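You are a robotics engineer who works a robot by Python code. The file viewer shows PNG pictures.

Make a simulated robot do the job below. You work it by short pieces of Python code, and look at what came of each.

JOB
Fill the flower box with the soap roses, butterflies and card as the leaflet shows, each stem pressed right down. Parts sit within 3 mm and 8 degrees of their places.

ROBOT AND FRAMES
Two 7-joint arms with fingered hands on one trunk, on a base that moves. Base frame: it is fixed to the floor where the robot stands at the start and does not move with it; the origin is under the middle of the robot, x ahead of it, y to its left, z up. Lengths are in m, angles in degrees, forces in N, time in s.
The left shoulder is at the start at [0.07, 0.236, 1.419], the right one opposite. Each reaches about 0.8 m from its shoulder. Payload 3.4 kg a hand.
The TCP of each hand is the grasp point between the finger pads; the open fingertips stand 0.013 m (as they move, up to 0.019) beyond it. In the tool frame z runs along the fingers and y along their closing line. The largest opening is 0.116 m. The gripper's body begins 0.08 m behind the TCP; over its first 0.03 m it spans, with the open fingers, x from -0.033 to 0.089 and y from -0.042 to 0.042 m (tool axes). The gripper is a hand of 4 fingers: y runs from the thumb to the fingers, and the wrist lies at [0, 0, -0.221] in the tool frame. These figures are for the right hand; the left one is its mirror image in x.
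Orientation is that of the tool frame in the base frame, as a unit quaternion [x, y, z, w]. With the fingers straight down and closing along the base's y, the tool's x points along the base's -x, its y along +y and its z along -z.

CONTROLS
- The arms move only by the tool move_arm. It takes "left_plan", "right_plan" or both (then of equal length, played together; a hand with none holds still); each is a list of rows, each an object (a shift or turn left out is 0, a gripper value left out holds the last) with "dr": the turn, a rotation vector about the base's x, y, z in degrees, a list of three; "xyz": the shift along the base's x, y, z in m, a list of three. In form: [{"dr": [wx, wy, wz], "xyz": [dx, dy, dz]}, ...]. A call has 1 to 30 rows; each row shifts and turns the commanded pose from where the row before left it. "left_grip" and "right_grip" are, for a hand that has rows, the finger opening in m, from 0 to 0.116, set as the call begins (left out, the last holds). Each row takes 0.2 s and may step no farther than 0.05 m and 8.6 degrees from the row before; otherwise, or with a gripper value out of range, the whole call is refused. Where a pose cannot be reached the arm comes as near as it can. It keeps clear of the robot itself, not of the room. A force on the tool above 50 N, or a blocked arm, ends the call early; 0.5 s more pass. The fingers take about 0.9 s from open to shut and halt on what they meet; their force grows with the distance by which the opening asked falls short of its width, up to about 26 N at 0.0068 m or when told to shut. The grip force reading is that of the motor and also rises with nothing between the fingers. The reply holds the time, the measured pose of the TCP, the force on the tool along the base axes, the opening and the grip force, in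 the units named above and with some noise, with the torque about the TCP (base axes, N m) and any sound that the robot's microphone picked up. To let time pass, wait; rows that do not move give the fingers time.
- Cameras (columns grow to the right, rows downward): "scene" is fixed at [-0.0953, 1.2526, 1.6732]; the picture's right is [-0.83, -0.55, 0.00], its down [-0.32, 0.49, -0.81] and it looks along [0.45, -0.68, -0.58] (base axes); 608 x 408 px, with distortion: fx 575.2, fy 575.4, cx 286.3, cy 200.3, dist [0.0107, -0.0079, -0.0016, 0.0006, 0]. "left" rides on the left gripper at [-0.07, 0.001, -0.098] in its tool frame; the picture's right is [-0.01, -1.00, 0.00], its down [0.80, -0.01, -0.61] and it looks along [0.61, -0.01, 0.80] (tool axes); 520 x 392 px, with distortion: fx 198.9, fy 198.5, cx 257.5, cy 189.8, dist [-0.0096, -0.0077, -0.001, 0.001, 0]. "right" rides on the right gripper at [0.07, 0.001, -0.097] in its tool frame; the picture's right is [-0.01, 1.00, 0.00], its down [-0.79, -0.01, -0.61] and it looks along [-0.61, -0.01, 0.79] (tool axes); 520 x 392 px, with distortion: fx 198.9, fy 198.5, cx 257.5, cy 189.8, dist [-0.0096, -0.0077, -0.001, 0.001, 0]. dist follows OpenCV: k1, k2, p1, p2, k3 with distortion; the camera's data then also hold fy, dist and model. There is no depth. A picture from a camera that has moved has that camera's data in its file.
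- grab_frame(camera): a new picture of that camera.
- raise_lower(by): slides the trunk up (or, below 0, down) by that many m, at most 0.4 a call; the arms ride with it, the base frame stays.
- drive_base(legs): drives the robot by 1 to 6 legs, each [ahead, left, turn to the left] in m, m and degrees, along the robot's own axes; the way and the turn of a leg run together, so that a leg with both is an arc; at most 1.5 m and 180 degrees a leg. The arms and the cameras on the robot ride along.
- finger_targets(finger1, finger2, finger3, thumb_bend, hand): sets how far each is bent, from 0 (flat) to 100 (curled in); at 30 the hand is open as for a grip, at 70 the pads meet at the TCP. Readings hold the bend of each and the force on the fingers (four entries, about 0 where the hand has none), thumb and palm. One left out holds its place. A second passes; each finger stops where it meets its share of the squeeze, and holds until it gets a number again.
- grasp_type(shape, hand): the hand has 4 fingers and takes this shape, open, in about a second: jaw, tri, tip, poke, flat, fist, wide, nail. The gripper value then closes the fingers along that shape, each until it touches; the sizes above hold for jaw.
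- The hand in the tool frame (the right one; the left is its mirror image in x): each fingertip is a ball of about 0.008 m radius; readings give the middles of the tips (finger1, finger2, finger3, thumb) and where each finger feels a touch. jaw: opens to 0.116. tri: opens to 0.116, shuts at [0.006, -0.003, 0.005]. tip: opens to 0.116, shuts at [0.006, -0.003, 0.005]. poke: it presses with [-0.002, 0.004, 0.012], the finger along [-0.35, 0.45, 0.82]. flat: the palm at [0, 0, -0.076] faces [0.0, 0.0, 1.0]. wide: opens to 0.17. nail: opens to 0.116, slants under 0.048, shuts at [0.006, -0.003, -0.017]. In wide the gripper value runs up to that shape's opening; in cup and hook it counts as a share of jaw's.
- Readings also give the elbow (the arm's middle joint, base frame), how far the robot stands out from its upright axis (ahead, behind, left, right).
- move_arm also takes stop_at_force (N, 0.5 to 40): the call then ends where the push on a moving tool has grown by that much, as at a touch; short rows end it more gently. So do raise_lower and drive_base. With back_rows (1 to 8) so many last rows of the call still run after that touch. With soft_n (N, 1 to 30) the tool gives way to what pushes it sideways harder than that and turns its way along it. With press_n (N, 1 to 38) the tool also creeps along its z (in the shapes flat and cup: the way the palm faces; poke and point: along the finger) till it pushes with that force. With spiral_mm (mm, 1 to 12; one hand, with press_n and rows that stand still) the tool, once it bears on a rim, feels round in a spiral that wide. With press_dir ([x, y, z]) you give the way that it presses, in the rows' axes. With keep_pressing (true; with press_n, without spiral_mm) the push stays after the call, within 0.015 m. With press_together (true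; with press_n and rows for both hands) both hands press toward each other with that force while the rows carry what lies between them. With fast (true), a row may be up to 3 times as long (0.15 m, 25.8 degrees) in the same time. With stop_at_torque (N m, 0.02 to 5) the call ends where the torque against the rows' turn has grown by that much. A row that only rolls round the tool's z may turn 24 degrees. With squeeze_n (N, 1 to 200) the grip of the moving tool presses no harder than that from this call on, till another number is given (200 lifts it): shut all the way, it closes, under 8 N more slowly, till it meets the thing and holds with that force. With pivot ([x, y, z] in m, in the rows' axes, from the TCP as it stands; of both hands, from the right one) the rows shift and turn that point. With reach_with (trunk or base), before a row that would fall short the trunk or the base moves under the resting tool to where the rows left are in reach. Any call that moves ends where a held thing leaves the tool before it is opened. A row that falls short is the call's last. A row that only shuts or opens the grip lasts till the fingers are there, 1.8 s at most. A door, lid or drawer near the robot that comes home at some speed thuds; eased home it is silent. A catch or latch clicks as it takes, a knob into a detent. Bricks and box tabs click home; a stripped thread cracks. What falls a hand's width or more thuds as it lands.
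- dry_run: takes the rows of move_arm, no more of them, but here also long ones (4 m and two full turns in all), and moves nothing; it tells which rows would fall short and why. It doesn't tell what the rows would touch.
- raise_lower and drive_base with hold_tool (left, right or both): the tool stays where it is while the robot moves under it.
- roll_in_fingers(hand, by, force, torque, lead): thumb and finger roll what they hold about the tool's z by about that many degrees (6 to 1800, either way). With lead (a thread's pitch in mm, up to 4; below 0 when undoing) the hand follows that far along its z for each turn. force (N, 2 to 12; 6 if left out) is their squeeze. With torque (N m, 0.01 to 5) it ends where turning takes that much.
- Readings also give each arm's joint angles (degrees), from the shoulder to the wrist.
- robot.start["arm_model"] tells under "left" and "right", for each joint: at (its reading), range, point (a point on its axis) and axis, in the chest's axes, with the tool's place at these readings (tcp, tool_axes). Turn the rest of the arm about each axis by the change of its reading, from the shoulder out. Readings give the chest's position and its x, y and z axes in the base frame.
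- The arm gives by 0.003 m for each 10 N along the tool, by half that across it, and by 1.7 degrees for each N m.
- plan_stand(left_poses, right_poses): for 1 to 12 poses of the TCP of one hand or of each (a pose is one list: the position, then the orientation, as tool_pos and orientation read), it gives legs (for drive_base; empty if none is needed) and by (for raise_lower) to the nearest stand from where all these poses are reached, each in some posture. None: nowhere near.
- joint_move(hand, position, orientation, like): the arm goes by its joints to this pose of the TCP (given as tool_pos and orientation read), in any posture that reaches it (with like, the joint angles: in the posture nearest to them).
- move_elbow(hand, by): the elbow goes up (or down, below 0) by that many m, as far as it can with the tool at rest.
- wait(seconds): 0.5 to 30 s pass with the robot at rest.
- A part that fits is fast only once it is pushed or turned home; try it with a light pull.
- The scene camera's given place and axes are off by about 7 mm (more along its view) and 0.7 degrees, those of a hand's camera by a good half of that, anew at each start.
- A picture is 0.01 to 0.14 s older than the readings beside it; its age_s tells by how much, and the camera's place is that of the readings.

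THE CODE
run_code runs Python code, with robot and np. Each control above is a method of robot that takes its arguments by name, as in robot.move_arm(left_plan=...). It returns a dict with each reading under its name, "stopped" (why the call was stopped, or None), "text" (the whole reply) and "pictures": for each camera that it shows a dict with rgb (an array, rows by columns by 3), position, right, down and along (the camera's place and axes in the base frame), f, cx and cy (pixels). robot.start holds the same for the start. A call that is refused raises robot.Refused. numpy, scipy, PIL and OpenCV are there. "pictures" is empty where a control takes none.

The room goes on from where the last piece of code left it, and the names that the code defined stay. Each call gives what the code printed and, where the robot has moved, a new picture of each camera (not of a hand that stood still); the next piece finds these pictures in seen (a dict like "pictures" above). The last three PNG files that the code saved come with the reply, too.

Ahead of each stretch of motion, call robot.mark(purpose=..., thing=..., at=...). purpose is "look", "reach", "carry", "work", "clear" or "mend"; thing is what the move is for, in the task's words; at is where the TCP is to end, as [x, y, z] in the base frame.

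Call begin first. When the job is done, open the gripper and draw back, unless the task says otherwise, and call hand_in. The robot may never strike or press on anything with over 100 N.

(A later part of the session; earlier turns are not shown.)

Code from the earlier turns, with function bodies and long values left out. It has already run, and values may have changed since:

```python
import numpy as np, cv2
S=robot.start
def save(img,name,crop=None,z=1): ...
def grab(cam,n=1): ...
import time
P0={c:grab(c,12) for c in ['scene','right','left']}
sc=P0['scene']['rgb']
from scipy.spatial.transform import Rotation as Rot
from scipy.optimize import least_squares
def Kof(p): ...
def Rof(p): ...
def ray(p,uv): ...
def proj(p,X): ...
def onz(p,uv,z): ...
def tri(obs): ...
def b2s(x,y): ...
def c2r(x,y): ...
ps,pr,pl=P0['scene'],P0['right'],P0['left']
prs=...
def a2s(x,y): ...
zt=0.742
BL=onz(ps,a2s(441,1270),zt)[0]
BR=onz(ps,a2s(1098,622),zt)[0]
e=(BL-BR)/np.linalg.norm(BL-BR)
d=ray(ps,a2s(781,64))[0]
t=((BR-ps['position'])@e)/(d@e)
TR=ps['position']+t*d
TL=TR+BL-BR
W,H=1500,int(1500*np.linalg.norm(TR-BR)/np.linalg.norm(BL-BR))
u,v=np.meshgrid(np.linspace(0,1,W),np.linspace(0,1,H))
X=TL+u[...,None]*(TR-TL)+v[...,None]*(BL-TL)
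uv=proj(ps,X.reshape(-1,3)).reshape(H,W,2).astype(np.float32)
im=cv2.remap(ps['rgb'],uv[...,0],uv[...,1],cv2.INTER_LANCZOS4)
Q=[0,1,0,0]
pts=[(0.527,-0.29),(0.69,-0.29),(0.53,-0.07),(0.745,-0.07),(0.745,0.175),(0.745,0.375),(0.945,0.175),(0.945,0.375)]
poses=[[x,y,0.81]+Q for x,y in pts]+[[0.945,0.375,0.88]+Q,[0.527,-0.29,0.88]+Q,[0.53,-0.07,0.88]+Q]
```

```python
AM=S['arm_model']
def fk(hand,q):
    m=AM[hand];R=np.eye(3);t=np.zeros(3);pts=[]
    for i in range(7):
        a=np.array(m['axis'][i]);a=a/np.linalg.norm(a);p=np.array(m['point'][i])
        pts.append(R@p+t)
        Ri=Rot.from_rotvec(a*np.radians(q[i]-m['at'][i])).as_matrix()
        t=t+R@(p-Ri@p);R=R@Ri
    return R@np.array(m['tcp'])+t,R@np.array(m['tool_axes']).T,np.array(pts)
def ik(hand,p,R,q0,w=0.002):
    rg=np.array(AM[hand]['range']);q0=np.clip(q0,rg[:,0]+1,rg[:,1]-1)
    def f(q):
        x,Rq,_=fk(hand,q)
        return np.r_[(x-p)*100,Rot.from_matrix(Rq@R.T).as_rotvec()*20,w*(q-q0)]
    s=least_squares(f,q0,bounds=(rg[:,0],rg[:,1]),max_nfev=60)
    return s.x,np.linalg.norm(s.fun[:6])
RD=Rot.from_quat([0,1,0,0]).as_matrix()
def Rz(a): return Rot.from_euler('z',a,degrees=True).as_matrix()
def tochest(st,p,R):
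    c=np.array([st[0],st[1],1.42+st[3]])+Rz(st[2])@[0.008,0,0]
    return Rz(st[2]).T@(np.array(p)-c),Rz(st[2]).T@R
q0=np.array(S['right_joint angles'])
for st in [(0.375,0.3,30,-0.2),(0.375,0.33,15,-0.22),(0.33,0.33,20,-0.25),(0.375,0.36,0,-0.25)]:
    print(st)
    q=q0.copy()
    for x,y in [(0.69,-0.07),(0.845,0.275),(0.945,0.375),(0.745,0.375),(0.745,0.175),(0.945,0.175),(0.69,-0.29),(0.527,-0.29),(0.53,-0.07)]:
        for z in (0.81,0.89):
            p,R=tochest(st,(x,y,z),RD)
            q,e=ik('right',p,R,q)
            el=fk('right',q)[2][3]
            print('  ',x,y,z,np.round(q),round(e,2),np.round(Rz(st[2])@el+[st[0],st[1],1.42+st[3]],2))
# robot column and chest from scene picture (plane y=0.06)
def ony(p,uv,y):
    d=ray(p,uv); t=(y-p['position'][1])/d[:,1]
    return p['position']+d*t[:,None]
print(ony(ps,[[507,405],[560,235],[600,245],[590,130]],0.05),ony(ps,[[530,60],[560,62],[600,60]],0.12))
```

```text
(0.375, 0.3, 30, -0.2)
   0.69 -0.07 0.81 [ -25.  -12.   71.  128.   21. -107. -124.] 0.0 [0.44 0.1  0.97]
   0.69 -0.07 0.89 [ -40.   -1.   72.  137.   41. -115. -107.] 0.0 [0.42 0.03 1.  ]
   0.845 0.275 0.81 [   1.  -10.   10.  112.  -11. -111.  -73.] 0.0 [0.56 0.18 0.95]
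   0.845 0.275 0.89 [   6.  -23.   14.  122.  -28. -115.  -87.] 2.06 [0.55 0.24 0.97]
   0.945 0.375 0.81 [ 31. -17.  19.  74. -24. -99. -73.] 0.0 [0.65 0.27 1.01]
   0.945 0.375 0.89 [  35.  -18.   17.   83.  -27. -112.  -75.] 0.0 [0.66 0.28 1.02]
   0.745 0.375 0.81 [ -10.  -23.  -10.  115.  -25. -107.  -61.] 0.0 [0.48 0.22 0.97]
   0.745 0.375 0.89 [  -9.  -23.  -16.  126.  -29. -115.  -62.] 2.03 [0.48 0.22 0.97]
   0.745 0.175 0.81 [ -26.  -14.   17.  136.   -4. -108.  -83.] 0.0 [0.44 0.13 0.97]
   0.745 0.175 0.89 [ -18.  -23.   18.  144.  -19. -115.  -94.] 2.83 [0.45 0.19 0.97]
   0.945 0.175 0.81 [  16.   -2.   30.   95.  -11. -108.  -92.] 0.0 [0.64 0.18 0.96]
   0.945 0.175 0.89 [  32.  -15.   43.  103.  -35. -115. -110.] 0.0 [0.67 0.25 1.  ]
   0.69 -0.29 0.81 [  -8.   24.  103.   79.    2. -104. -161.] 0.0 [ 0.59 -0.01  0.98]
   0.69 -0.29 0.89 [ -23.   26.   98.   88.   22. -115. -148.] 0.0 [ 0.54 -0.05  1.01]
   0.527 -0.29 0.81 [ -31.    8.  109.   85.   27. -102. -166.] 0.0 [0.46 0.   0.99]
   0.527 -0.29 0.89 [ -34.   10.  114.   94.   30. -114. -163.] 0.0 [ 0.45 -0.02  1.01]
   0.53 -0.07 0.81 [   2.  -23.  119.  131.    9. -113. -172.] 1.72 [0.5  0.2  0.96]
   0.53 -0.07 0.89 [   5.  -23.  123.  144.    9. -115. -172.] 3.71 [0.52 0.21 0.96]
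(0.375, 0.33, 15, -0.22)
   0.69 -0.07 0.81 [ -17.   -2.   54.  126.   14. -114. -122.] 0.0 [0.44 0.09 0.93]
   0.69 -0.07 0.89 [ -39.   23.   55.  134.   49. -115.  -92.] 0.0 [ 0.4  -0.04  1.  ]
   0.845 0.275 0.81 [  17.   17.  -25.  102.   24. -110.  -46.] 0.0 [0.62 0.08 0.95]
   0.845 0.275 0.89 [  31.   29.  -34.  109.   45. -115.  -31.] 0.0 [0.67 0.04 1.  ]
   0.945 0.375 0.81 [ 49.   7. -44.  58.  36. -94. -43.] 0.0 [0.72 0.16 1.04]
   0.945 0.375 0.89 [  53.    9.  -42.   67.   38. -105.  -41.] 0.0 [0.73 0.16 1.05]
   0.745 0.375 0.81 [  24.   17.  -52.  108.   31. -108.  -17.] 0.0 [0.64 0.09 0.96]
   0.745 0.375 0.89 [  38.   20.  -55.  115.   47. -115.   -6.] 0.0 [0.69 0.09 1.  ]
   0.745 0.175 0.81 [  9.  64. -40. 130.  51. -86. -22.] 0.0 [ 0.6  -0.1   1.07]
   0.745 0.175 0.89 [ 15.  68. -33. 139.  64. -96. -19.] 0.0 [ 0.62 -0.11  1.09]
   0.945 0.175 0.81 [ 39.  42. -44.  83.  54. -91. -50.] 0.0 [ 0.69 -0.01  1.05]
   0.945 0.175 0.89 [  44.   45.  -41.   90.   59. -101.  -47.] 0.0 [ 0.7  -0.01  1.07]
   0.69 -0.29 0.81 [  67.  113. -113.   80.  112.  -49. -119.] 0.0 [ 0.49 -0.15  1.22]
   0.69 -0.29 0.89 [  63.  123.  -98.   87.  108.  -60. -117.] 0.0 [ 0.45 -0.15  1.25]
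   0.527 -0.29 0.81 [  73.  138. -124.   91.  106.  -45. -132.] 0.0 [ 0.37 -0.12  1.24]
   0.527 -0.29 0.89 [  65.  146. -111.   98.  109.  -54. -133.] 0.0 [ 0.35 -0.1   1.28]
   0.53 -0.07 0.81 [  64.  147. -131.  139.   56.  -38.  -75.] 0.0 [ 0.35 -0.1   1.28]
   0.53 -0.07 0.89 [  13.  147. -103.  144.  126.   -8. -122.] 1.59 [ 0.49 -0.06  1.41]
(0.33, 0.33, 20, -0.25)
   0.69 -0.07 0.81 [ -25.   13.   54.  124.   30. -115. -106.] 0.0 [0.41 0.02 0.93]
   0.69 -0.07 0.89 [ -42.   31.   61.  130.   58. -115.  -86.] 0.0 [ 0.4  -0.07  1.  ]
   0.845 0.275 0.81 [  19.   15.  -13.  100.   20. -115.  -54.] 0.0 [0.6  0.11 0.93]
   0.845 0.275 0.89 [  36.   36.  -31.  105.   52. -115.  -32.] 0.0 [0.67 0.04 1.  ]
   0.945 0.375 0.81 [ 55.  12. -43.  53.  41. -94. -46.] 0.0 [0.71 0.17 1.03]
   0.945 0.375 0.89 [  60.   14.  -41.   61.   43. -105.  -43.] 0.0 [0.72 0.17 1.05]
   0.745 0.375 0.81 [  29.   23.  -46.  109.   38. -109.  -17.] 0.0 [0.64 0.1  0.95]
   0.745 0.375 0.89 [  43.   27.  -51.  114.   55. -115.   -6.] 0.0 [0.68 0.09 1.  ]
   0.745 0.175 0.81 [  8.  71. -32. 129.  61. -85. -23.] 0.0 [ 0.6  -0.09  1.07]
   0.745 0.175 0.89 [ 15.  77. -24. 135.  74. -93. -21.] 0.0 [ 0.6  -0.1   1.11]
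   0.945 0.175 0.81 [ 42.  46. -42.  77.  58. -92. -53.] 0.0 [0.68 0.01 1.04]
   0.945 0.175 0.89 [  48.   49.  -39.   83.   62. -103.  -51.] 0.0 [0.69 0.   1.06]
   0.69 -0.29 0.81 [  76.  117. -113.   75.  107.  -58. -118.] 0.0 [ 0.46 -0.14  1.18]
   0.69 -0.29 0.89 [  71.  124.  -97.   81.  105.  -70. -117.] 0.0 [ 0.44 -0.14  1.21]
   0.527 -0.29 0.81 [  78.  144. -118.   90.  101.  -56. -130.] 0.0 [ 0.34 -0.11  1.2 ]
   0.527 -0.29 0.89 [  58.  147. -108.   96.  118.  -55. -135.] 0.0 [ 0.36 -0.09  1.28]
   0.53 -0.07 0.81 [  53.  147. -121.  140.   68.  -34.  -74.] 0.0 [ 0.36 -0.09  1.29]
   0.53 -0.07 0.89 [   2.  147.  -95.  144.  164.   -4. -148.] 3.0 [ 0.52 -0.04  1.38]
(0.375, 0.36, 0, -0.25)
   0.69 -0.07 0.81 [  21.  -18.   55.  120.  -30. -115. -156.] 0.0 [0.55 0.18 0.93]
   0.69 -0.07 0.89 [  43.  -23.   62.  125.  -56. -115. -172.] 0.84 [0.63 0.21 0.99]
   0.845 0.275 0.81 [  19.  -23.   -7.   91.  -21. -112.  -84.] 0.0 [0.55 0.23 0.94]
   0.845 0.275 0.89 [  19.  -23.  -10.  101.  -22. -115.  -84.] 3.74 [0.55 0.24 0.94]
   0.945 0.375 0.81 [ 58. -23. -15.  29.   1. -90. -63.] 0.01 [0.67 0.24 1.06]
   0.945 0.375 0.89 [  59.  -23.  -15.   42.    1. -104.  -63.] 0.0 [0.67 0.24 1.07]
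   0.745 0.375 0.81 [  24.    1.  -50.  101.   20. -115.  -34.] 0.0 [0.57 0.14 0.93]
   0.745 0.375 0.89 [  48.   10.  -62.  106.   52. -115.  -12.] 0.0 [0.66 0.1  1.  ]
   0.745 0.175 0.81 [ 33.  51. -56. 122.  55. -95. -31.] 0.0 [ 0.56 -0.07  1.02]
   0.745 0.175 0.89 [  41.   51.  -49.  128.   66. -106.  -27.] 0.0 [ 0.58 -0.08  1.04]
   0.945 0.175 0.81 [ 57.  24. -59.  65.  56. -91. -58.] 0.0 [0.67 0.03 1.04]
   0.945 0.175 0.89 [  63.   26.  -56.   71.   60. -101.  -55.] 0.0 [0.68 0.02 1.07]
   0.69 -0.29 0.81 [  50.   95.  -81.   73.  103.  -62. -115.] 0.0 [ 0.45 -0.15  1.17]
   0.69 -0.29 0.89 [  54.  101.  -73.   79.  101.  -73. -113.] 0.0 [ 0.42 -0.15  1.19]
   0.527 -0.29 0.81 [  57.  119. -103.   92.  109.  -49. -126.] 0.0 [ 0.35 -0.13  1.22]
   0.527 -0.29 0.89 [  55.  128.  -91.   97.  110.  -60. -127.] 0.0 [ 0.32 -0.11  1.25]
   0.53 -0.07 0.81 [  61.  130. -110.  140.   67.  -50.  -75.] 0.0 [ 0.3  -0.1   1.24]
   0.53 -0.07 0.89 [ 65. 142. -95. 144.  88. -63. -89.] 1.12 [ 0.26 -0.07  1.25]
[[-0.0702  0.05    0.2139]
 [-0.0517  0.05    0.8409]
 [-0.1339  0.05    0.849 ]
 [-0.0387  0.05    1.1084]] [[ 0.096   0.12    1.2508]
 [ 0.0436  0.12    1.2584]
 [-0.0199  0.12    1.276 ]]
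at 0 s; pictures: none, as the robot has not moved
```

```python
def axes0(hand):
    m=AM[hand];R=np.eye(3);A=[]
    for i in range(7):
        a=np.array(m['axis'][i]);a/=np.linalg.norm(a);A.append(R@a)
        R=R@Rot.from_rotvec(a*np.radians(-m['at'][i])).as_matrix()
    return np.array(A)
for h in ('right','left'):
    print(np.round(axes0(h),2)); print(fk(h,np.zeros(7)))
```

```text
[[ 0. -1. -0.]
 [-1. -0. -0.]
 [ 0.  0. -1.]
 [ 0. -1. -0.]
 [ 0.  0. -1.]
 [ 0. -1. -0.]
 [ 0.  0. -1.]]
(array([ 0.0683, -0.2361, -0.7982]), array([[-0.    ,  1.    ,  0.003 ],
       [ 1.    ,  0.    ,  0.0001],
       [ 0.0001,  0.003 , -1.    ]]), array([[ 0.066 , -0.1693,  0.0003],
       [ 0.066 , -0.2362,  0.0003],
       [ 0.0663, -0.2362, -0.0818],
       [ 0.0954, -0.2362, -0.2732],
       [ 0.067 , -0.2362, -0.3705],
       [ 0.0676, -0.2362, -0.5768],
       [ 0.0679, -0.2362, -0.6318]]))
[[ 0. -1. -0.]
 [ 1. -0.  0.]
 [-0. -0.  1.]
 [ 0. -1. -0.]
 [-0. -0.  1.]
 [-0. -1. -0.]
 [-0. -0.  1.]]
(array([ 0.0681,  0.2361, -0.7982]), array([[ 0.0001,  1.    ,  0.0028],
       [ 1.    , -0.0001,  0.0002],
       [ 0.0002,  0.0028, -1.    ]]), array([[ 0.066 ,  0.169 ,  0.0003],
       [ 0.066 ,  0.2359,  0.0003],
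       [ 0.0662,  0.236 , -0.0818],
       [ 0.0954,  0.236 , -0.2731],
       [ 0.067 ,  0.236 , -0.3704],
       [ 0.0675,  0.2361, -0.5768],
       [ 0.0677,  0.2361, -0.6318]]))
at 0 s; pictures: none, as the robot has not moved
```

```python
def rotm(ax,a):
    return Rot.from_rotvec(np.outer(np.atleast_1d(a),ax)).as_matrix()
U0=np.array([0.029,0,-0.2735]);F0=np.array([-0.029,0,-0.3036])
T0=np.array([[0,1,0],[1,0,0],[0,0,-1.]])
PSI=np.radians(np.arange(-180,180,6.))
q4g=np.radians(np.linspace(12,160,300)); dg=np.linalg.norm(U0+rotm([0,-1,0],q4g)@F0,axis=1)
RG=np.array(AM['right']['range'])
import warnings; warnings.filterwarnings('ignore')
def sols(hand,p,R):
    sg=-1 if hand=='right' else 1
    sh=np.array([0.066,0.236*sg,0]);w=p-0.2214*R[:,2]-sh;d=np.linalg.norm(w)
    if d>dg[0] or d<dg[-1]: return None,None
    q4=np.interp(-d,-dg,q4g);R4=rotm([0,-1,0],q4)[0];w0=U0+R4@F0
    # reference: elbow lowest
    def fr(a,b):
        a=a/np.linalg.norm(a);b=b-a*(a@b);b/=np.linalg.norm(b);return np.stack([a,b,np.cross(a,b)],1)
    R0=fr(w,np.array([-1e-3,0,-1.]))@fr(w0,U0).T
    Rs=rotm(w/d,PSI)@R0
    e=Rot.from_matrix(Rs).as_euler('YXZ')
    q1,q2,q3=-e[:,0],sg*e[:,1],sg*e[:,2]
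    Rw=np.transpose(Rs@R4,(0,2,1))@R@T0.T
    e=Rot.from_matrix(Rw).as_euler('ZYZ')
    out=[]
    for a in (0,1):
      qa=np.stack([q1,q2,q3],1) if a==0 else np.stack([q1+np.pi,np.pi-q2,q3+np.pi],1)
      for b in (0,1):
        qb=np.stack([sg*e[:,0],-e[:,1],sg*e[:,2]],1) if b==0 else np.stack([sg*e[:,0]+np.pi,e[:,1],sg*e[:,2]+np.pi],1)
        out.append(np.c_[qa,np.full(len(PSI),q4),qb])
    q=(np.degrees(np.array(out))+180)%360-180
    return q,sh+Rs@U0
def margin(q): return np.minimum(q-RG[:,0],RG[:,1]-q).min(-1)
p,R=tochest((0.33,0.33,20,-0.25),(0.845,0.275,0.81),RD);q,el=sols('right',p,R);print(p,fk('right',q[0,5])[0],np.abs(fk('right',q[0,5])[1]-R).max())
PP=[(x,y,z) for x,y in [(0.69,-0.07),(0.745,-0.07),(0.69,-0.29),(0.527,-0.29),(0.53,-0.07)] for z in (0.80,0.875)]+[(x,y,z) for x,y in [(0.945,0.375),(0.745,0.375),(0.745,0.175),(0.945,0.175)] for z in (0.815,0.90)]
res=[]
t=time.time()
for x in (0.25,0.29,0.33,0.37,0.41):
 for y in (0.25,0.3,0.35,0.4):
  for hd in (-30,-15,0,15,30):
   for dz in (-0.15,-0.2,-0.25):
    st=(x,y,hd,dz);ms=[];ds=[]
    for P in PP:
        p,R=tochest(st,P,RD);q,el=sols('right',p,R)
        if q is None: ms=[-99];break
        m=margin(q[0]); m[el[:,2]>-0.03]=-99
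        ms.append(m.max()); ds.append(q[0,0,3])
    if min(ms)>0: res.append((round(min(ms),1),st,round(min(ds)),round(max(ds))))
res.sort(reverse=True);print(time.time()-t)
for r in res[:30]: print(r)
```

```text
[ 0.4571 -0.2278 -0.36  ] [ 0.4576 -0.2281 -0.3583] 0.0029711873261821144
2.1876115798950195
(np.float64(14.0), (0.25, 0.35, 30, -0.2), 22, 130)
(np.float64(13.8), (0.33, 0.4, 15, -0.2), 35, 130)
(np.float64(13.4), (0.41, 0.4, 0, -0.15), 43, 131)
(np.float64(13.1), (0.29, 0.35, 30, -0.15), 24, 127)
(np.float64(12.7), (0.29, 0.4, 15, -0.25), 33, 131)
(np.float64(11.6), (0.29, 0.35, 30, -0.2), 44, 132)
(np.float64(11.0), (0.37, 0.4, 15, -0.15), 29, 133)
(np.float64(10.1), (0.25, 0.35, 30, -0.25), 39, 134)
(np.float64(9.9), (0.33, 0.4, 15, -0.25), 47, 134)
(np.float64(9.5), (0.37, 0.4, 0, -0.2), 28, 134)
(np.float64(9.1), (0.33, 0.35, 30, -0.15), 39, 135)
(np.float64(8.8), (0.37, 0.35, 15, -0.15), 47, 135)
(np.float64(7.6), (0.29, 0.35, 30, -0.25), 54, 136)
(np.float64(7.4), (0.41, 0.4, 0, -0.2), 55, 137)
(np.float64(7.1), (0.33, 0.3, 30, -0.15), 50, 137)
(np.float64(5.9), (0.37, 0.4, 15, -0.2), 46, 138)
(np.float64(5.4), (0.37, 0.4, 0, -0.25), 42, 139)
(np.float64(4.8), (0.41, 0.35, 0, -0.15), 18, 139)
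(np.float64(4.1), (0.33, 0.35, 15, -0.2), 36, 140)
(np.float64(4.0), (0.41, 0.35, 15, -0.15), 64, 140)
(np.float64(3.9), (0.33, 0.35, 30, -0.2), 53, 140)
(np.float64(3.6), (0.41, 0.4, 15, -0.15), 41, 140)
(np.float64(3.1), (0.41, 0.4, 0, -0.25), 62, 141)
(np.float64(2.7), (0.37, 0.4, 15, -0.25), 56, 141)
(np.float64(2.6), (0.37, 0.3, 30, -0.15), 65, 141)
(np.float64(2.4), (0.37, 0.35, 15, -0.2), 58, 142)
(np.float64(2.1), (0.33, 0.4, 30, -0.25), 31, 142)
(np.float64(2.0), (0.29, 0.3, 30, -0.2), 40, 142)
(np.float64(1.8), (0.37, 0.35, 30, -0.15), 48, 142)
(np.float64(0.7), (0.37, 0.3, 15, -0.15), 26, 143)
at 0 s; pictures: none, as the robot has not moved
```

```python
res=[]
for x in (0.28,0.295,0.31,0.325,0.34):
 for y in (0.38,0.395,0.41):
  for hd in (14,17,20,23):
   for dz in (-0.18,-0.2,-0.22):
    st=(x,y,hd,dz);ms=[];ds=[]
    for P in PP:
        p,R=tochest(st,P,RD);q,el=sols('right',p,R)
        if q is None: ms=[-99];break
        m=margin(q[0]); m[el[:,2]>-0.05]=-99
        ms.append(m.max()); ds.append(q[0,0,3])
    if min(ms)>0: res.append((round(min(min(ms),min(ds)-24),1),st,round(min(ds)),round(max(ds))))
res.sort(reverse=True)
for r in res[:14]: print(r)
def Ry(a): return Rot.from_euler('y',a,degrees=True).as_matrix()
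last=S
def pose(h,r=None):
    r=r or last
    return np.array(r[h+'_tool_pos']),Rot.from_quat(r[h+'_orientation']).as_matrix()
def line(p0,R0,p1,R1,step=0.04,ang=7.5,n=None):
    rv=np.degrees(Rot.from_matrix(R1@R0.T).as_rotvec());d=np.array(p1)-p0
    n=n or max(1,int(np.ceil(max(np.linalg.norm(d)/step,np.linalg.norm(rv)/ang))))
    return [{'dr':(rv/n).tolist(),'xyz':(d/n).tolist()} for i in range(n)]
st=(0.31,0.395,18,-0.2)
pL=Rz(-st[2])@(np.array([0.555,0.54,0.815])-[st[0],st[1],st[3]]);RL=Rz(-15-st[2])@Ry(-75)@RD
print(pL)
rowsL=line(*pose('left'),pL,RL)
print(len(rowsL),robot.dry_run(left_plan=rowsL)['text'])
```

```text
(np.float64(13.3), (0.325, 0.38, 20, -0.18), 38, 131)
(np.float64(12.8), (0.325, 0.395, 14, -0.2), 37, 131)
(np.float64(12.8), (0.31, 0.38, 23, -0.2), 37, 131)
(np.float64(12.7), (0.325, 0.38, 17, -0.18), 40, 131)
(np.float64(12.5), (0.295, 0.38, 23, -0.22), 38, 132)
(np.float64(12.4), (0.31, 0.38, 20, -0.2), 40, 132)
(np.float64(12.3), (0.31, 0.395, 17, -0.22), 36, 131)
(np.float64(12.0), (0.34, 0.395, 14, -0.18), 36, 130)
(np.float64(12.0), (0.34, 0.395, 14, -0.2), 42, 132)
(np.float64(12.0), (0.34, 0.38, 17, -0.18), 45, 132)
(np.float64(12.0), (0.31, 0.395, 14, -0.22), 37, 132)
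(np.float64(11.9), (0.325, 0.395, 17, -0.2), 36, 130)
(np.float64(11.8), (0.34, 0.41, 14, -0.22), 37, 132)
(np.float64(11.8), (0.325, 0.395, 17, -0.22), 42, 132)
[0.2778 0.0622 1.015 ]
11 left hand would fall short: row 6, 7, 8, 9, 10, 11 (row 6: joint 5 at its end (1 is at the shoulder); short by 0.021 m and 7.0 degrees; another posture of the arm reaches the last pose; with reach_with the robot looks for a place from which the rows are in reach)
left fingertips at the last pose, as now bent (base frame): [[0.321, 0.11, 1.033], [0.313, 0.116, 0.996], [0.241, 0.005, 0.996], [0.25, 0.0, 1.033]]
at 0 s; pictures: scene
```

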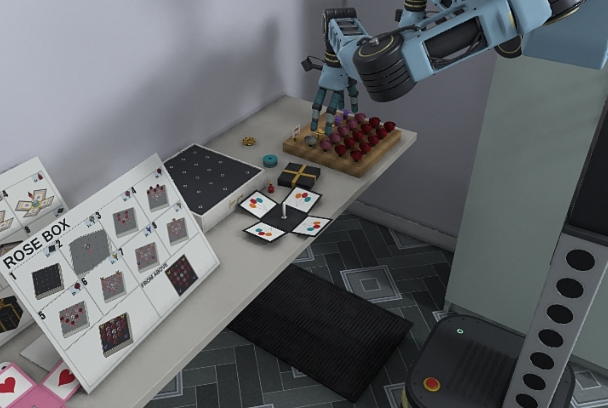

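```python
qL=np.array(S['left_joint angles'])
for psi,th in [(-33,75),(-18,75),(-45,75),(-33,60),(-33,90)]:
    R=Rz(psi)@Ry(-th)@RD
    p=pL-[0.004,0,1.42]
    q,el=sols('left',p,R)
    m=margin(q);c=np.abs(q-qL).max(-1)+1000*(m<3)
    print(psi,th)
    for k in (0,1):
        i=c[k].argmin(); print('  ',np.round(q[k,i]),round(m[k,i]),np.round(el[i],2),round(c[k,i]))
for psi,th in [(-45,75),(-33,60),(-45,60)]:
    R=Rz(psi)@Ry(-th)@RD
    print(psi,th,robot.dry_run(left_plan=line(*pose('left'),pL,R))['text'][:200])
```

```text
-33 75
   [ -47.   28.  -29.  117. -147.  -14. -125.] 17 [-0.1   0.35 -0.19] 102
   [-50.  24. -25. 117.  10.  12.  75.] 16 [-0.11  0.33 -0.19] 127
-18 75
   [ -52.   14.  -29.  114. -138.  -21. -142.] 14 [-0.13  0.29 -0.18] 109
   [-59.  -0. -20. 114. -11.  17.  82.] 7 [-0.15  0.22 -0.16] 121
-45 75
   [ -38.   41.  -34.  117. -158.  -13. -105.] 6 [-0.05  0.4  -0.18] 100
   [-42.  37. -29. 117.  -4.  12.  97.] 24 [-0.07  0.39 -0.19] 136
-33 60
   [-54.  17. -22. 128.   6. -13.  74.] 12 [-0.13  0.31 -0.18] 124
   [ -56.   12.  -19.  128. -157.   15. -127.] 7 [-0.14  0.28 -0.17] 111
-33 90
   [ -36.   32.  -40.  102. -153.  -38. -114.] 11 [-0.06  0.37 -0.21] 126
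   [-42.  24. -30. 102.   7.  36.  80.] 24 [-0.09  0.33 -0.21] 125
-45 75 left hand would fall short: row 6, 7, 8, 9, 10, 11, 12 (row 6: joint 5 at its end (1 is at the shoulder); short by 0.006 m and 2.0 degrees; another posture of the arm reaches the last pose; with reach
-33 60 left hand would fall short: row 6, 7, 8, 9, 10 (row 6: joint 5 at its end (1 is at the shoulder); short by 0.016 m and 5.0 degrees; another posture of the arm reaches the last pose; with reach_with th
-45 60 left hand would fall short: row 6, 7, 8, 9, 10 (row 6: joint 5 at its end (1 is at the shoulder); short by 0.007 m and 2.0 degrees; another posture of the arm reaches the last pose; with reach_with th
at 0 s; pictures: scene
```

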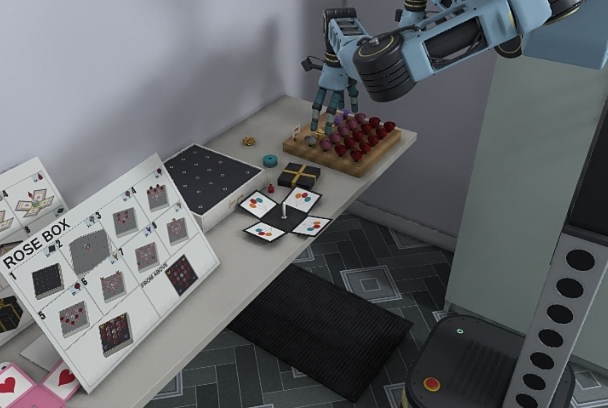

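```python
st=(0.315,0.39,19,-0.2)
pL=Rz(-st[2])@(np.array([0.555,0.54,0.815])-[st[0],st[1],st[3]]);RL=Rz(-15-st[2])@Ry(-75)@RD
like=np.array([-45,31,-31,117,-147,-15,-122.])
for s in np.linspace(0,1,6): print(np.round(fk('left',qL+(like-qL)*s)[0]+[0,0,1.42],3))
robot.mark(purpose='look',thing='leaflet',at=pL.tolist())
last=robot.joint_move(hand='left',position=pL.tolist(),orientation=Rot.from_matrix(RL).as_quat().tolist(),like=like.tolist())
print(last['text'])
```

```text
[0.477 0.155 1.049]
[0.431 0.07  0.984]
[0.384 0.01  0.963]
[ 0.347 -0.012  0.97 ]
[0.314 0.007 0.992]
[0.277 0.058 1.025]
time_s: 3.5
left_tool_pos: [0.2761, 0.0636, 1.0157]
left_orientation: [0.233, 0.76, -0.179, 0.58]
left_ft_force: [0.6, 0.6, 0.5]
left_ft_torque: [-0.02, -0.04, -0.01]
left_finger_gap: 0.1158
left_grip_force: 0.0
left_shape: jaw
left_bend: [30.0, 30.0, 30.0, 30.0]
left_finger forces: [0.1, 0.0, 0.0, 0.1, 0.0, 0.0]
left_fingertips: [[-0.0184, 0.0666, 0.0052], [0.0188, 0.0661, 0.0047], [0.0188, -0.0662, 0.005], [-0.0187, -0.0653, 0.0047]]
left_joint angles: [-46.9, 29.9, -29.4, 117.0, -147.5, -13.9, -123.4]
left_elbow: [-0.0884, 0.3594, 1.235]
right_tool_pos: [0.4826, -0.2792, 1.05]
right_orientation: [0.0, 1.0, 0.0, -0.001]
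right_ft_force: [0.5, -0.3, 0.4]
right_ft_torque: [-0.01, 0.0, 0.0]
right_finger_gap: 0.1158
right_grip_force: 0.0
right_shape: jaw
right_bend: [30.0, 30.0, 30.0, 30.0]
right_finger forces: [0.1, 0.0, 0.1, 0.1, 0.1, 0.1]
right_fingertips: [[0.0188, 0.066, 0.0051], [-0.0196, 0.0663, 0.0052], [-0.0199, -0.0664, 0.0048], [0.019, -0.0661, 0.0053]]
right_joint angles: [21.2, 0.6, 6.8, 93.1, -2.1, -114.3, -97.4]
right_elbow: [0.1982, -0.2427, 1.1774]
trunk travel left (down, up): [-0.926, 0.014]
robot x, y, heading: [-0.0044, -0.0005, 0.0]
stands out: [0.524, 0.263, 0.433, 0.354]
chest position: [0.0011, 0.0002, 1.4189]
chest axes: [[1.0, 0.0, -0.0011], [0.0, 1.0, 0.0], [0.0011, 0.0, 1.0]]
at 3 s; pictures: scene, left
```

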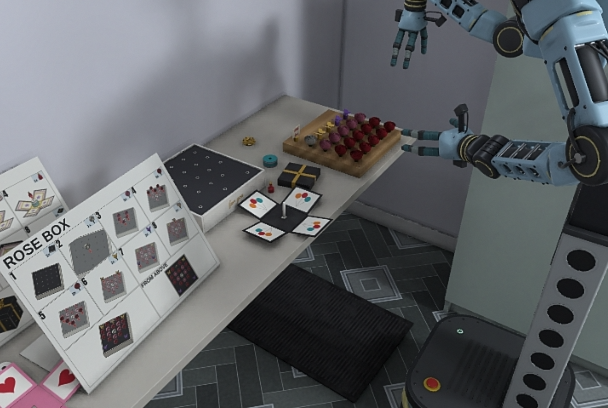

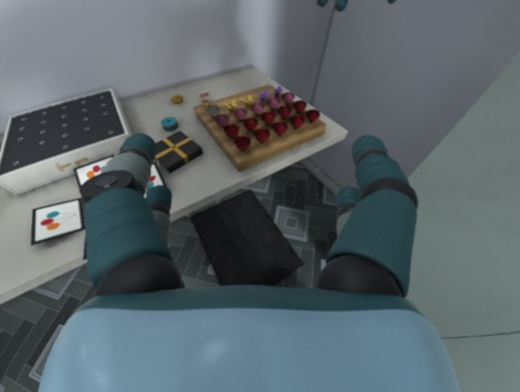

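```python
P1={c:grab(c,8) for c in ['scene','left']}
save(P1['scene']['rgb'],'a.png',(278,98,408,182),11)
save(P1['left']['rgb'],'b.png',(185,75,335,175),9)
save(P1['left']['rgb'],'c.png',(0,80,150,200),8)
```

```text
at 3 s; pictures: a.png, b.png, c.png
```

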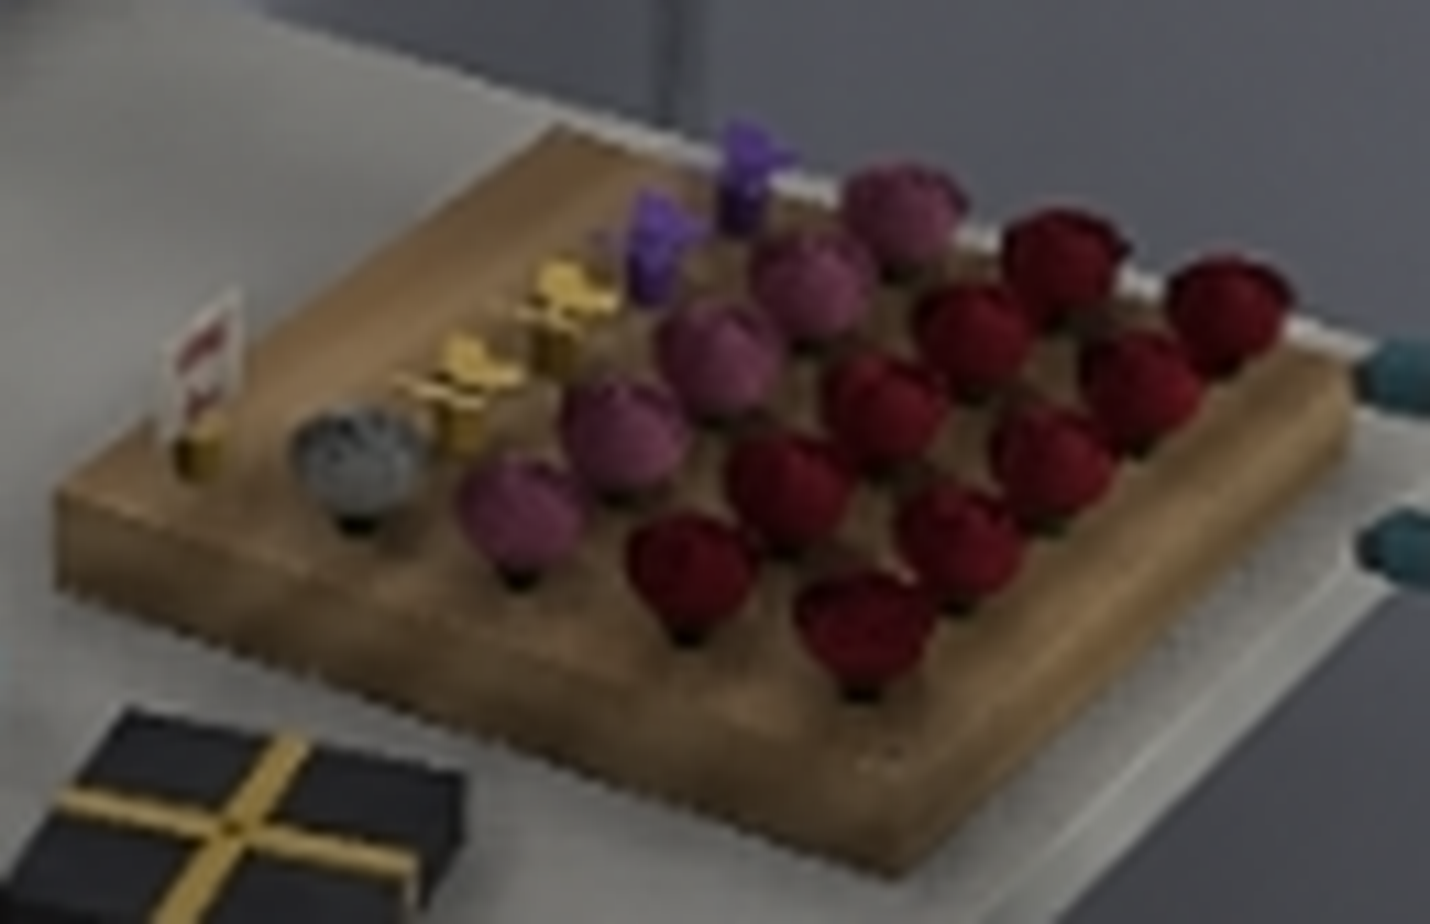

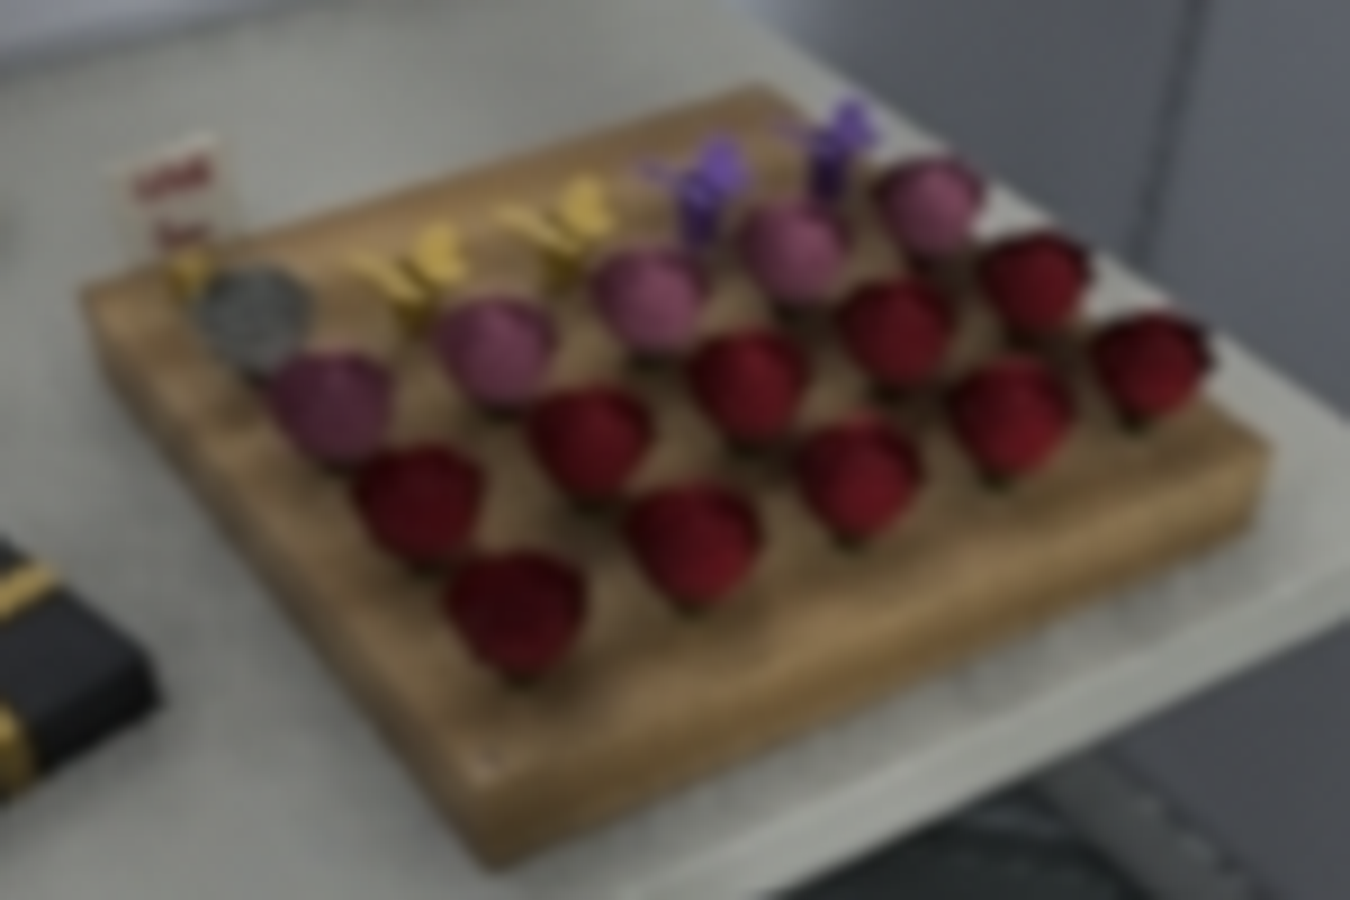

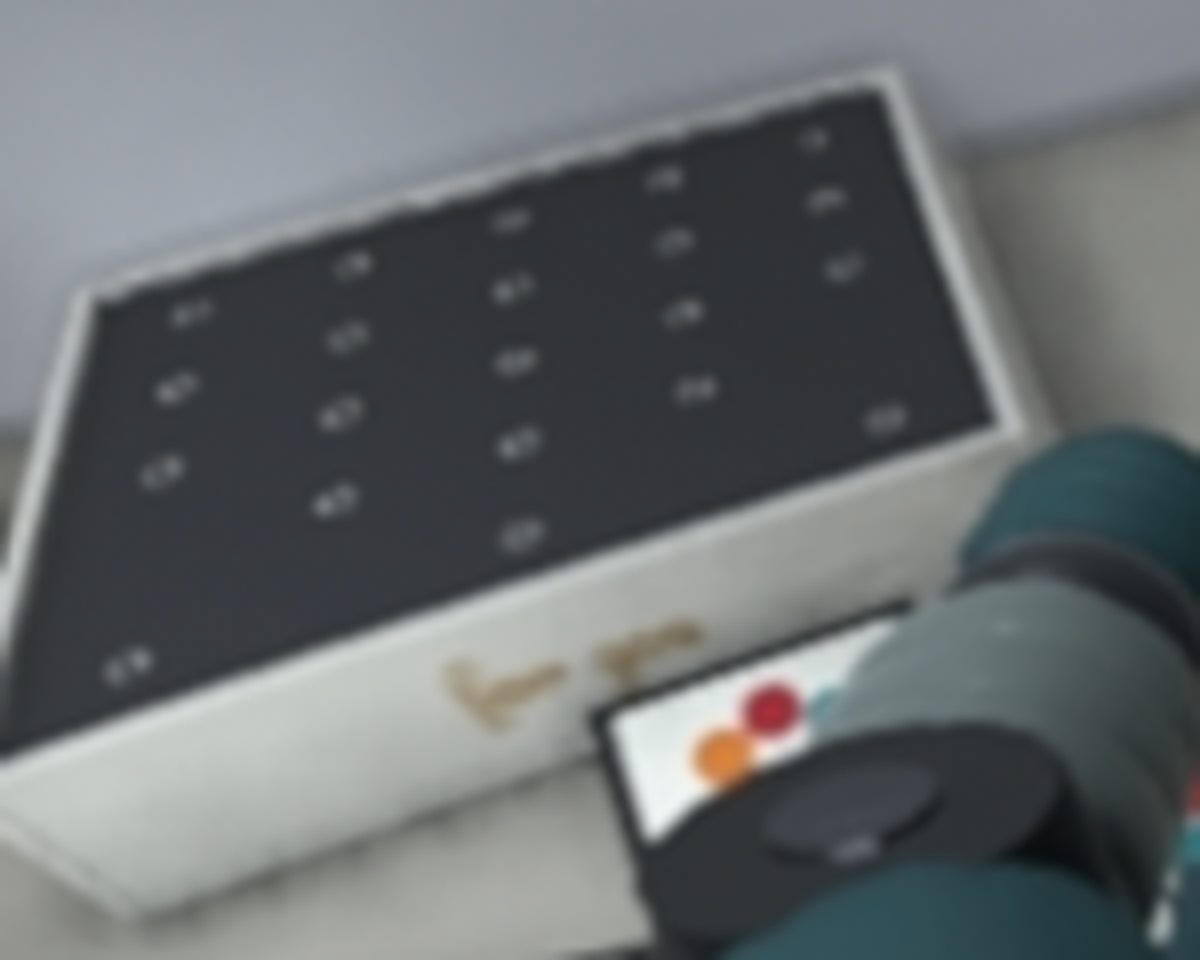

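```python
d=np.array([st[0]+0.0044-0.07,st[1]-0.38,0]);h=np.radians(st[2]/2)
al=Rz(-st[2]/2)@d/(np.sin(h)/h)
pr_end=Rz(st[2])@(pose('right')[0]+[0.0044,0,0])+[st[0],st[1],0]
robot.mark(purpose='reach',thing='flower box and rose tray',at=pr_end.tolist())
last=robot.drive_base(legs=[[0.07,0.38,0],[float(al[0]),float(al[1]),st[2]]])
print(last['text'])
```

```text
time_s: 8.0
left_tool_pos: [0.5656, 0.5234, 1.0149]
left_orientation: [0.108, 0.787, -0.084, 0.601]
left_ft_force: [0.6, 0.1, 0.8]
left_ft_torque: [0.01, 0.03, -0.02]
left_finger_gap: 0.1158
left_grip_force: 0.1
left_shape: jaw
left_bend: [30.0, 30.0, 30.0, 30.0]
left_finger forces: [0.0, 0.1, 0.1, 0.1, 0.0, 0.0]
left_fingertips: [[-0.0184, 0.0666, 0.0052], [0.0188, 0.0661, 0.0047], [0.0188, -0.0662, 0.005], [-0.0187, -0.0653, 0.0047]]
left_joint angles: [-46.9, 29.9, -29.4, 117.0, -147.5, -13.9, -123.4]
left_elbow: [0.1237, 0.6891, 1.2333]
right_tool_pos: [0.8693, 0.2639, 1.0507]
right_orientation: [-0.16, 0.987, 0.0, -0.001]
right_ft_force: [1.0, 0.8, -0.4]
right_ft_torque: [0.02, 0.0, 0.01]
right_finger_gap: 0.1158
right_grip_force: 0.0
right_shape: jaw
right_bend: [30.0, 30.0, 30.0, 30.0]
right_finger forces: [0.1, 0.0, 0.1, 0.0, 0.0, 0.0]
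right_fingertips: [[0.0188, 0.066, 0.0051], [-0.0196, 0.0663, 0.0052], [-0.0199, -0.0664, 0.0048], [0.019, -0.0661, 0.0053]]
right_joint angles: [21.2, 0.7, 6.8, 93.2, -2.0, -114.4, -97.4]
right_elbow: [0.5833, 0.2104, 1.1772]
trunk travel left (down, up): [-0.926, 0.014]
robot x, y, heading: [0.323, 0.3767, 18.3]
stands out: [0.525, 0.263, 0.432, 0.355]
chest position: [0.3256, 0.3768, 1.4186]
chest axes: [[0.949, 0.3153, -0.0023], [-0.3153, 0.949, 0.0001], [0.0022, 0.0006, 1.0]]
at 8 s; pictures: scene, right, left
```

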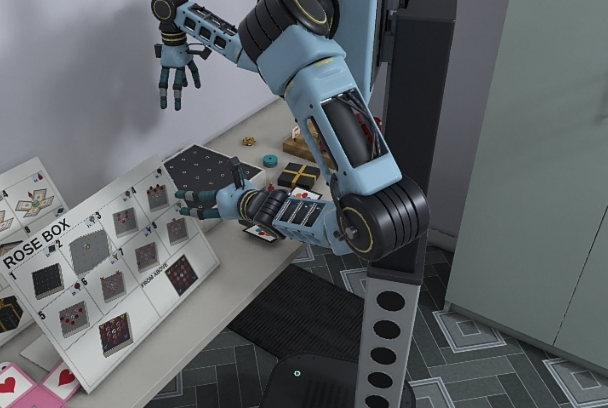

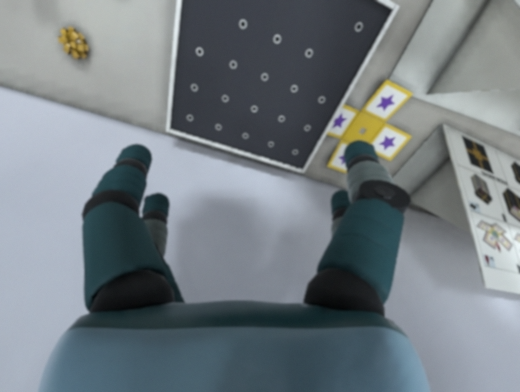

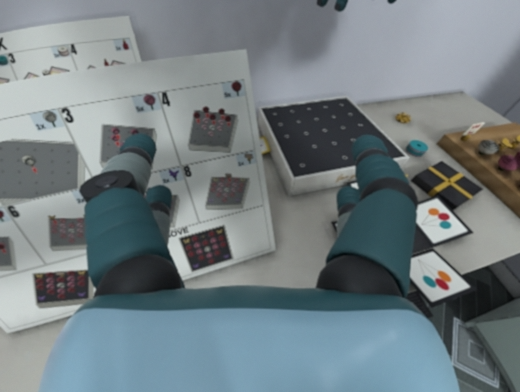

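```python
def snap(cam,n=5):
    ims=[];ps_=[];Rs=[]
    for i in range(n):
        r=robot.grab_frame(camera=cam);p=r['pictures'][cam]
        ims.append(p['rgb'].astype(np.float32));ps_.append(p['position'])
    p=dict(p); p['avg']=np.mean(ims,0); p['rgb']=np.clip(p['avg']+.5,0,255).astype(np.uint8)
    p['spread']=np.ptp(ps_,axis=0)
    if cam!='scene': p['tcp'],p['Rt']=pose(cam)
    return p
P2={c:snap(c,6) for c in ['right','left','scene']}
print(P2['right']['spread'],P2['right']['position'],P2['right']['tcp'])
print(tri([(ps,a2s(1098,622)),(P2['left'],np.array([274,251.]))]))
print(tri([(ps,a2s(781,64)),(P2['left'],np.array([247,49.5]))]))
print(tri([(ps,b2s(225,362)),(P2['right'],np.array([190,117.5]))]))
save(P2['right']['rgb'],'a.png',(150,0,420,190),5)
save(P2['left']['rgb'],'b.png',(90,70,290,290),6)
```

```text
[0. 0. 0.] [0.8035 0.2422 1.1489] [0.8693 0.2639 1.0507]
(array([0.6135, 0.4749, 0.7421]), [array([-0.3, -0. ]), array([0.3, 0.3])])
(array([0.7574, 0.487 , 1.02  ]), [array([ 0.6, -2.8]), array([-2.7,  5.6])])
(array([0.9487, 0.164 , 0.7905]), [array([1.1, 0.1]), array([0.9, 1.8])])
at 8 s; pictures: a.png, b.png
```

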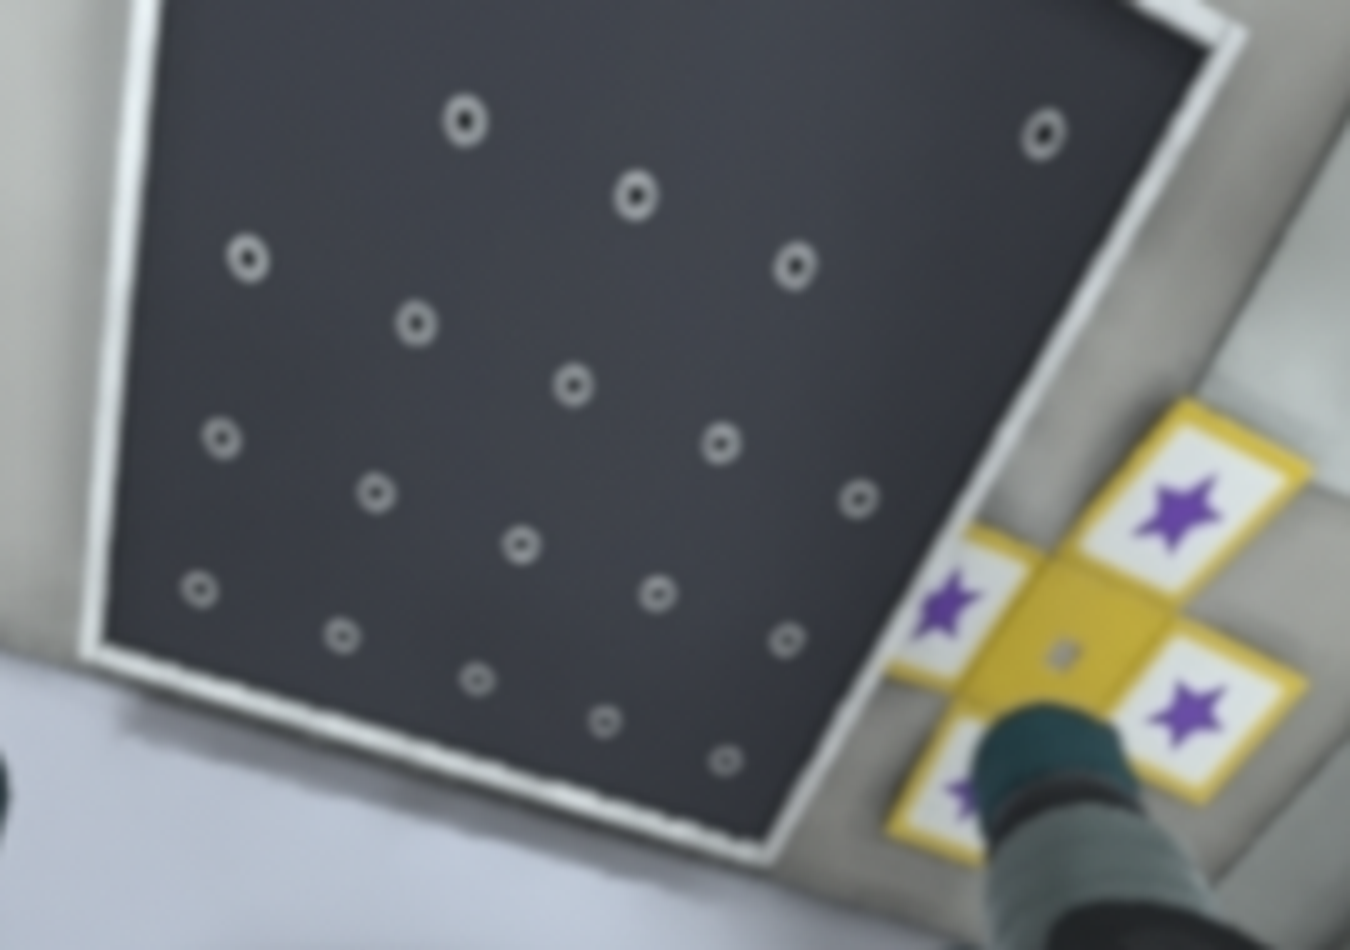

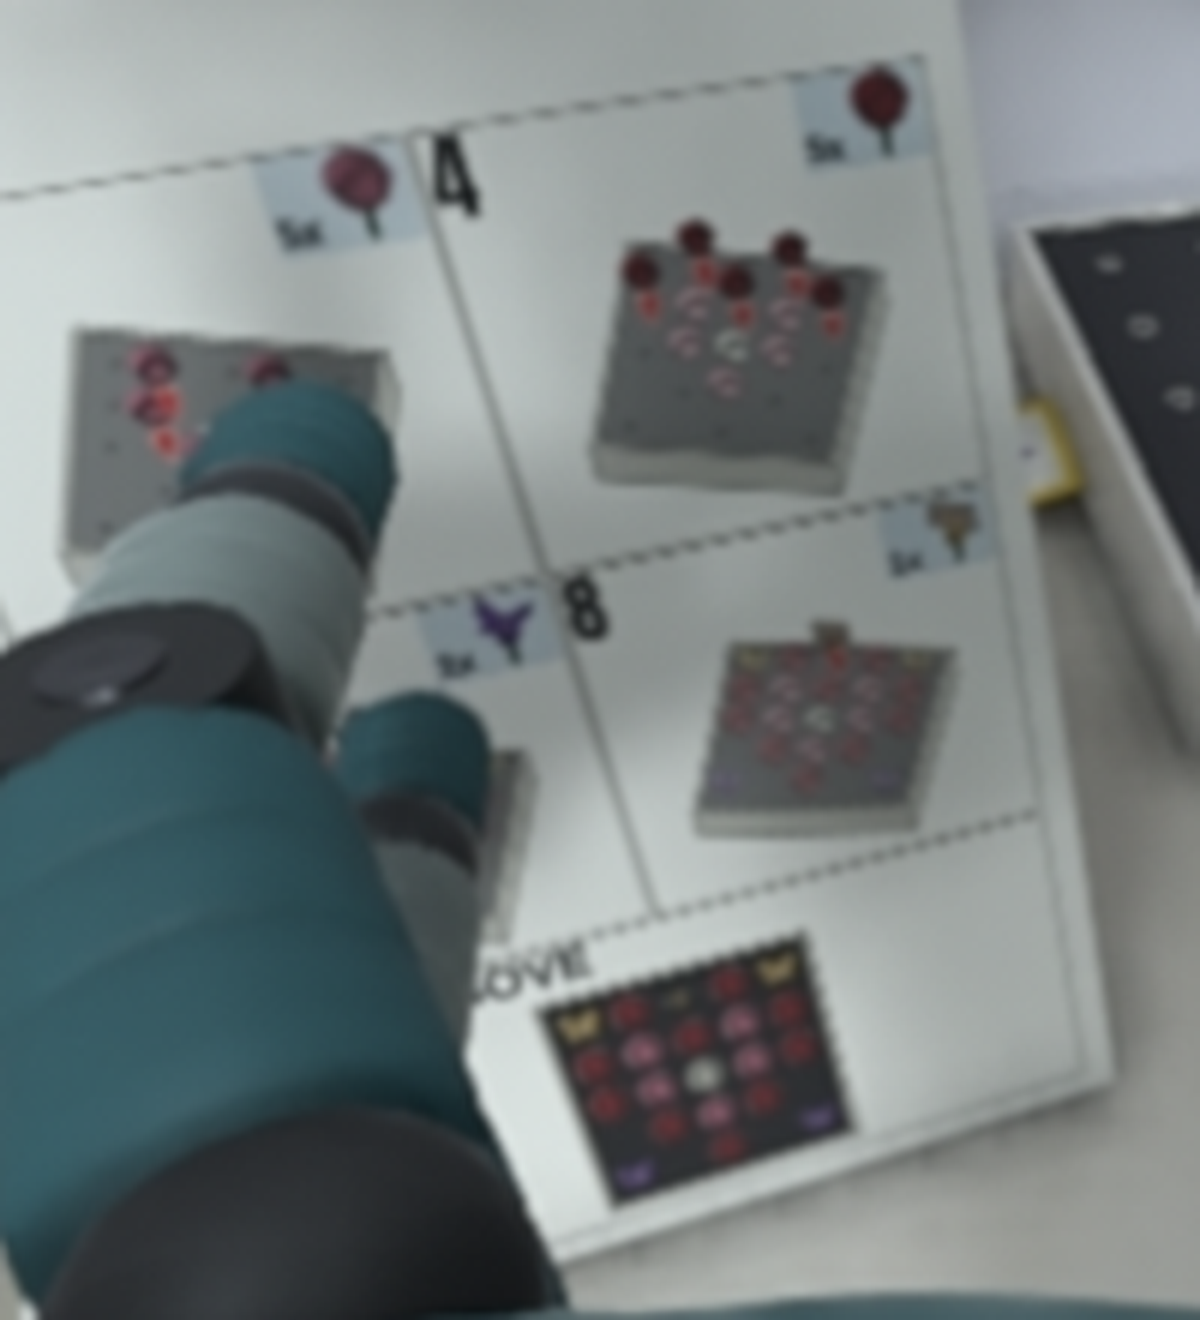

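```python
robot.mark(purpose='reach',thing='flower box and rose tray',at=[0.869,0.264,0.851])
last=robot.raise_lower(by=-0.2)
print(last['text'])
P3={c:snap(c,6) for c in ['right','left','scene']}
save(P3['right']['rgb'],'a.png',None,2.5)
save(P3['left']['rgb'],'b.png',(0,0,330,250),4)
```

```text
time_s: 11.0
left_tool_pos: [0.5652, 0.5226, 0.8144]
left_orientation: [0.109, 0.786, -0.085, 0.603]
left_ft_force: [0.6, -0.8, 0.8]
left_ft_torque: [0.05, 0.0, 0.0]
left_finger_gap: 0.1158
left_grip_force: 0.1
left_shape: jaw
left_bend: [30.0, 30.0, 30.0, 30.0]
left_finger forces: [0.0, 0.0, 0.1, 0.1, 0.1, 0.0]
left_fingertips: [[-0.0184, 0.0666, 0.0052], [0.0188, 0.0661, 0.0047], [0.0188, -0.0662, 0.005], [-0.0187, -0.0653, 0.0047]]
left_joint angles: [-46.4, 30.0, -29.8, 116.6, -147.2, -14.1, -123.6]
left_elbow: [0.1235, 0.6893, 1.0353]
right_tool_pos: [0.8686, 0.2639, 0.852]
right_orientation: [-0.16, 0.987, 0.0, 0.0]
right_ft_force: [0.1, -0.9, -1.0]
right_ft_torque: [0.0, 0.0, -0.03]
right_finger_gap: 0.1158
right_grip_force: 0.0
right_shape: jaw
right_bend: [30.0, 30.0, 30.0, 30.0]
right_finger forces: [0.0, 0.1, 0.0, 0.1, 0.0, 0.0]
right_fingertips: [[0.0188, 0.066, 0.0051], [-0.0196, 0.0663, 0.0052], [-0.0199, -0.0664, 0.0048], [0.019, -0.0661, 0.0053]]
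right_joint angles: [21.3, 0.7, 6.9, 93.0, -2.1, -114.2, -97.5]
right_elbow: [0.5839, 0.2074, 0.9775]
trunk travel left (down, up): [-0.726, 0.214]
robot x, y, heading: [0.323, 0.3767, 18.3]
stands out: [0.524, 0.263, 0.433, 0.355]
chest position: [0.3257, 0.3764, 1.2221]
chest axes: [[0.949, 0.3152, -0.0011], [-0.3152, 0.949, 0.0], [0.001, 0.0004, 1.0]]
at 11 s; pictures: scene, right, left, a.png, b.png
```

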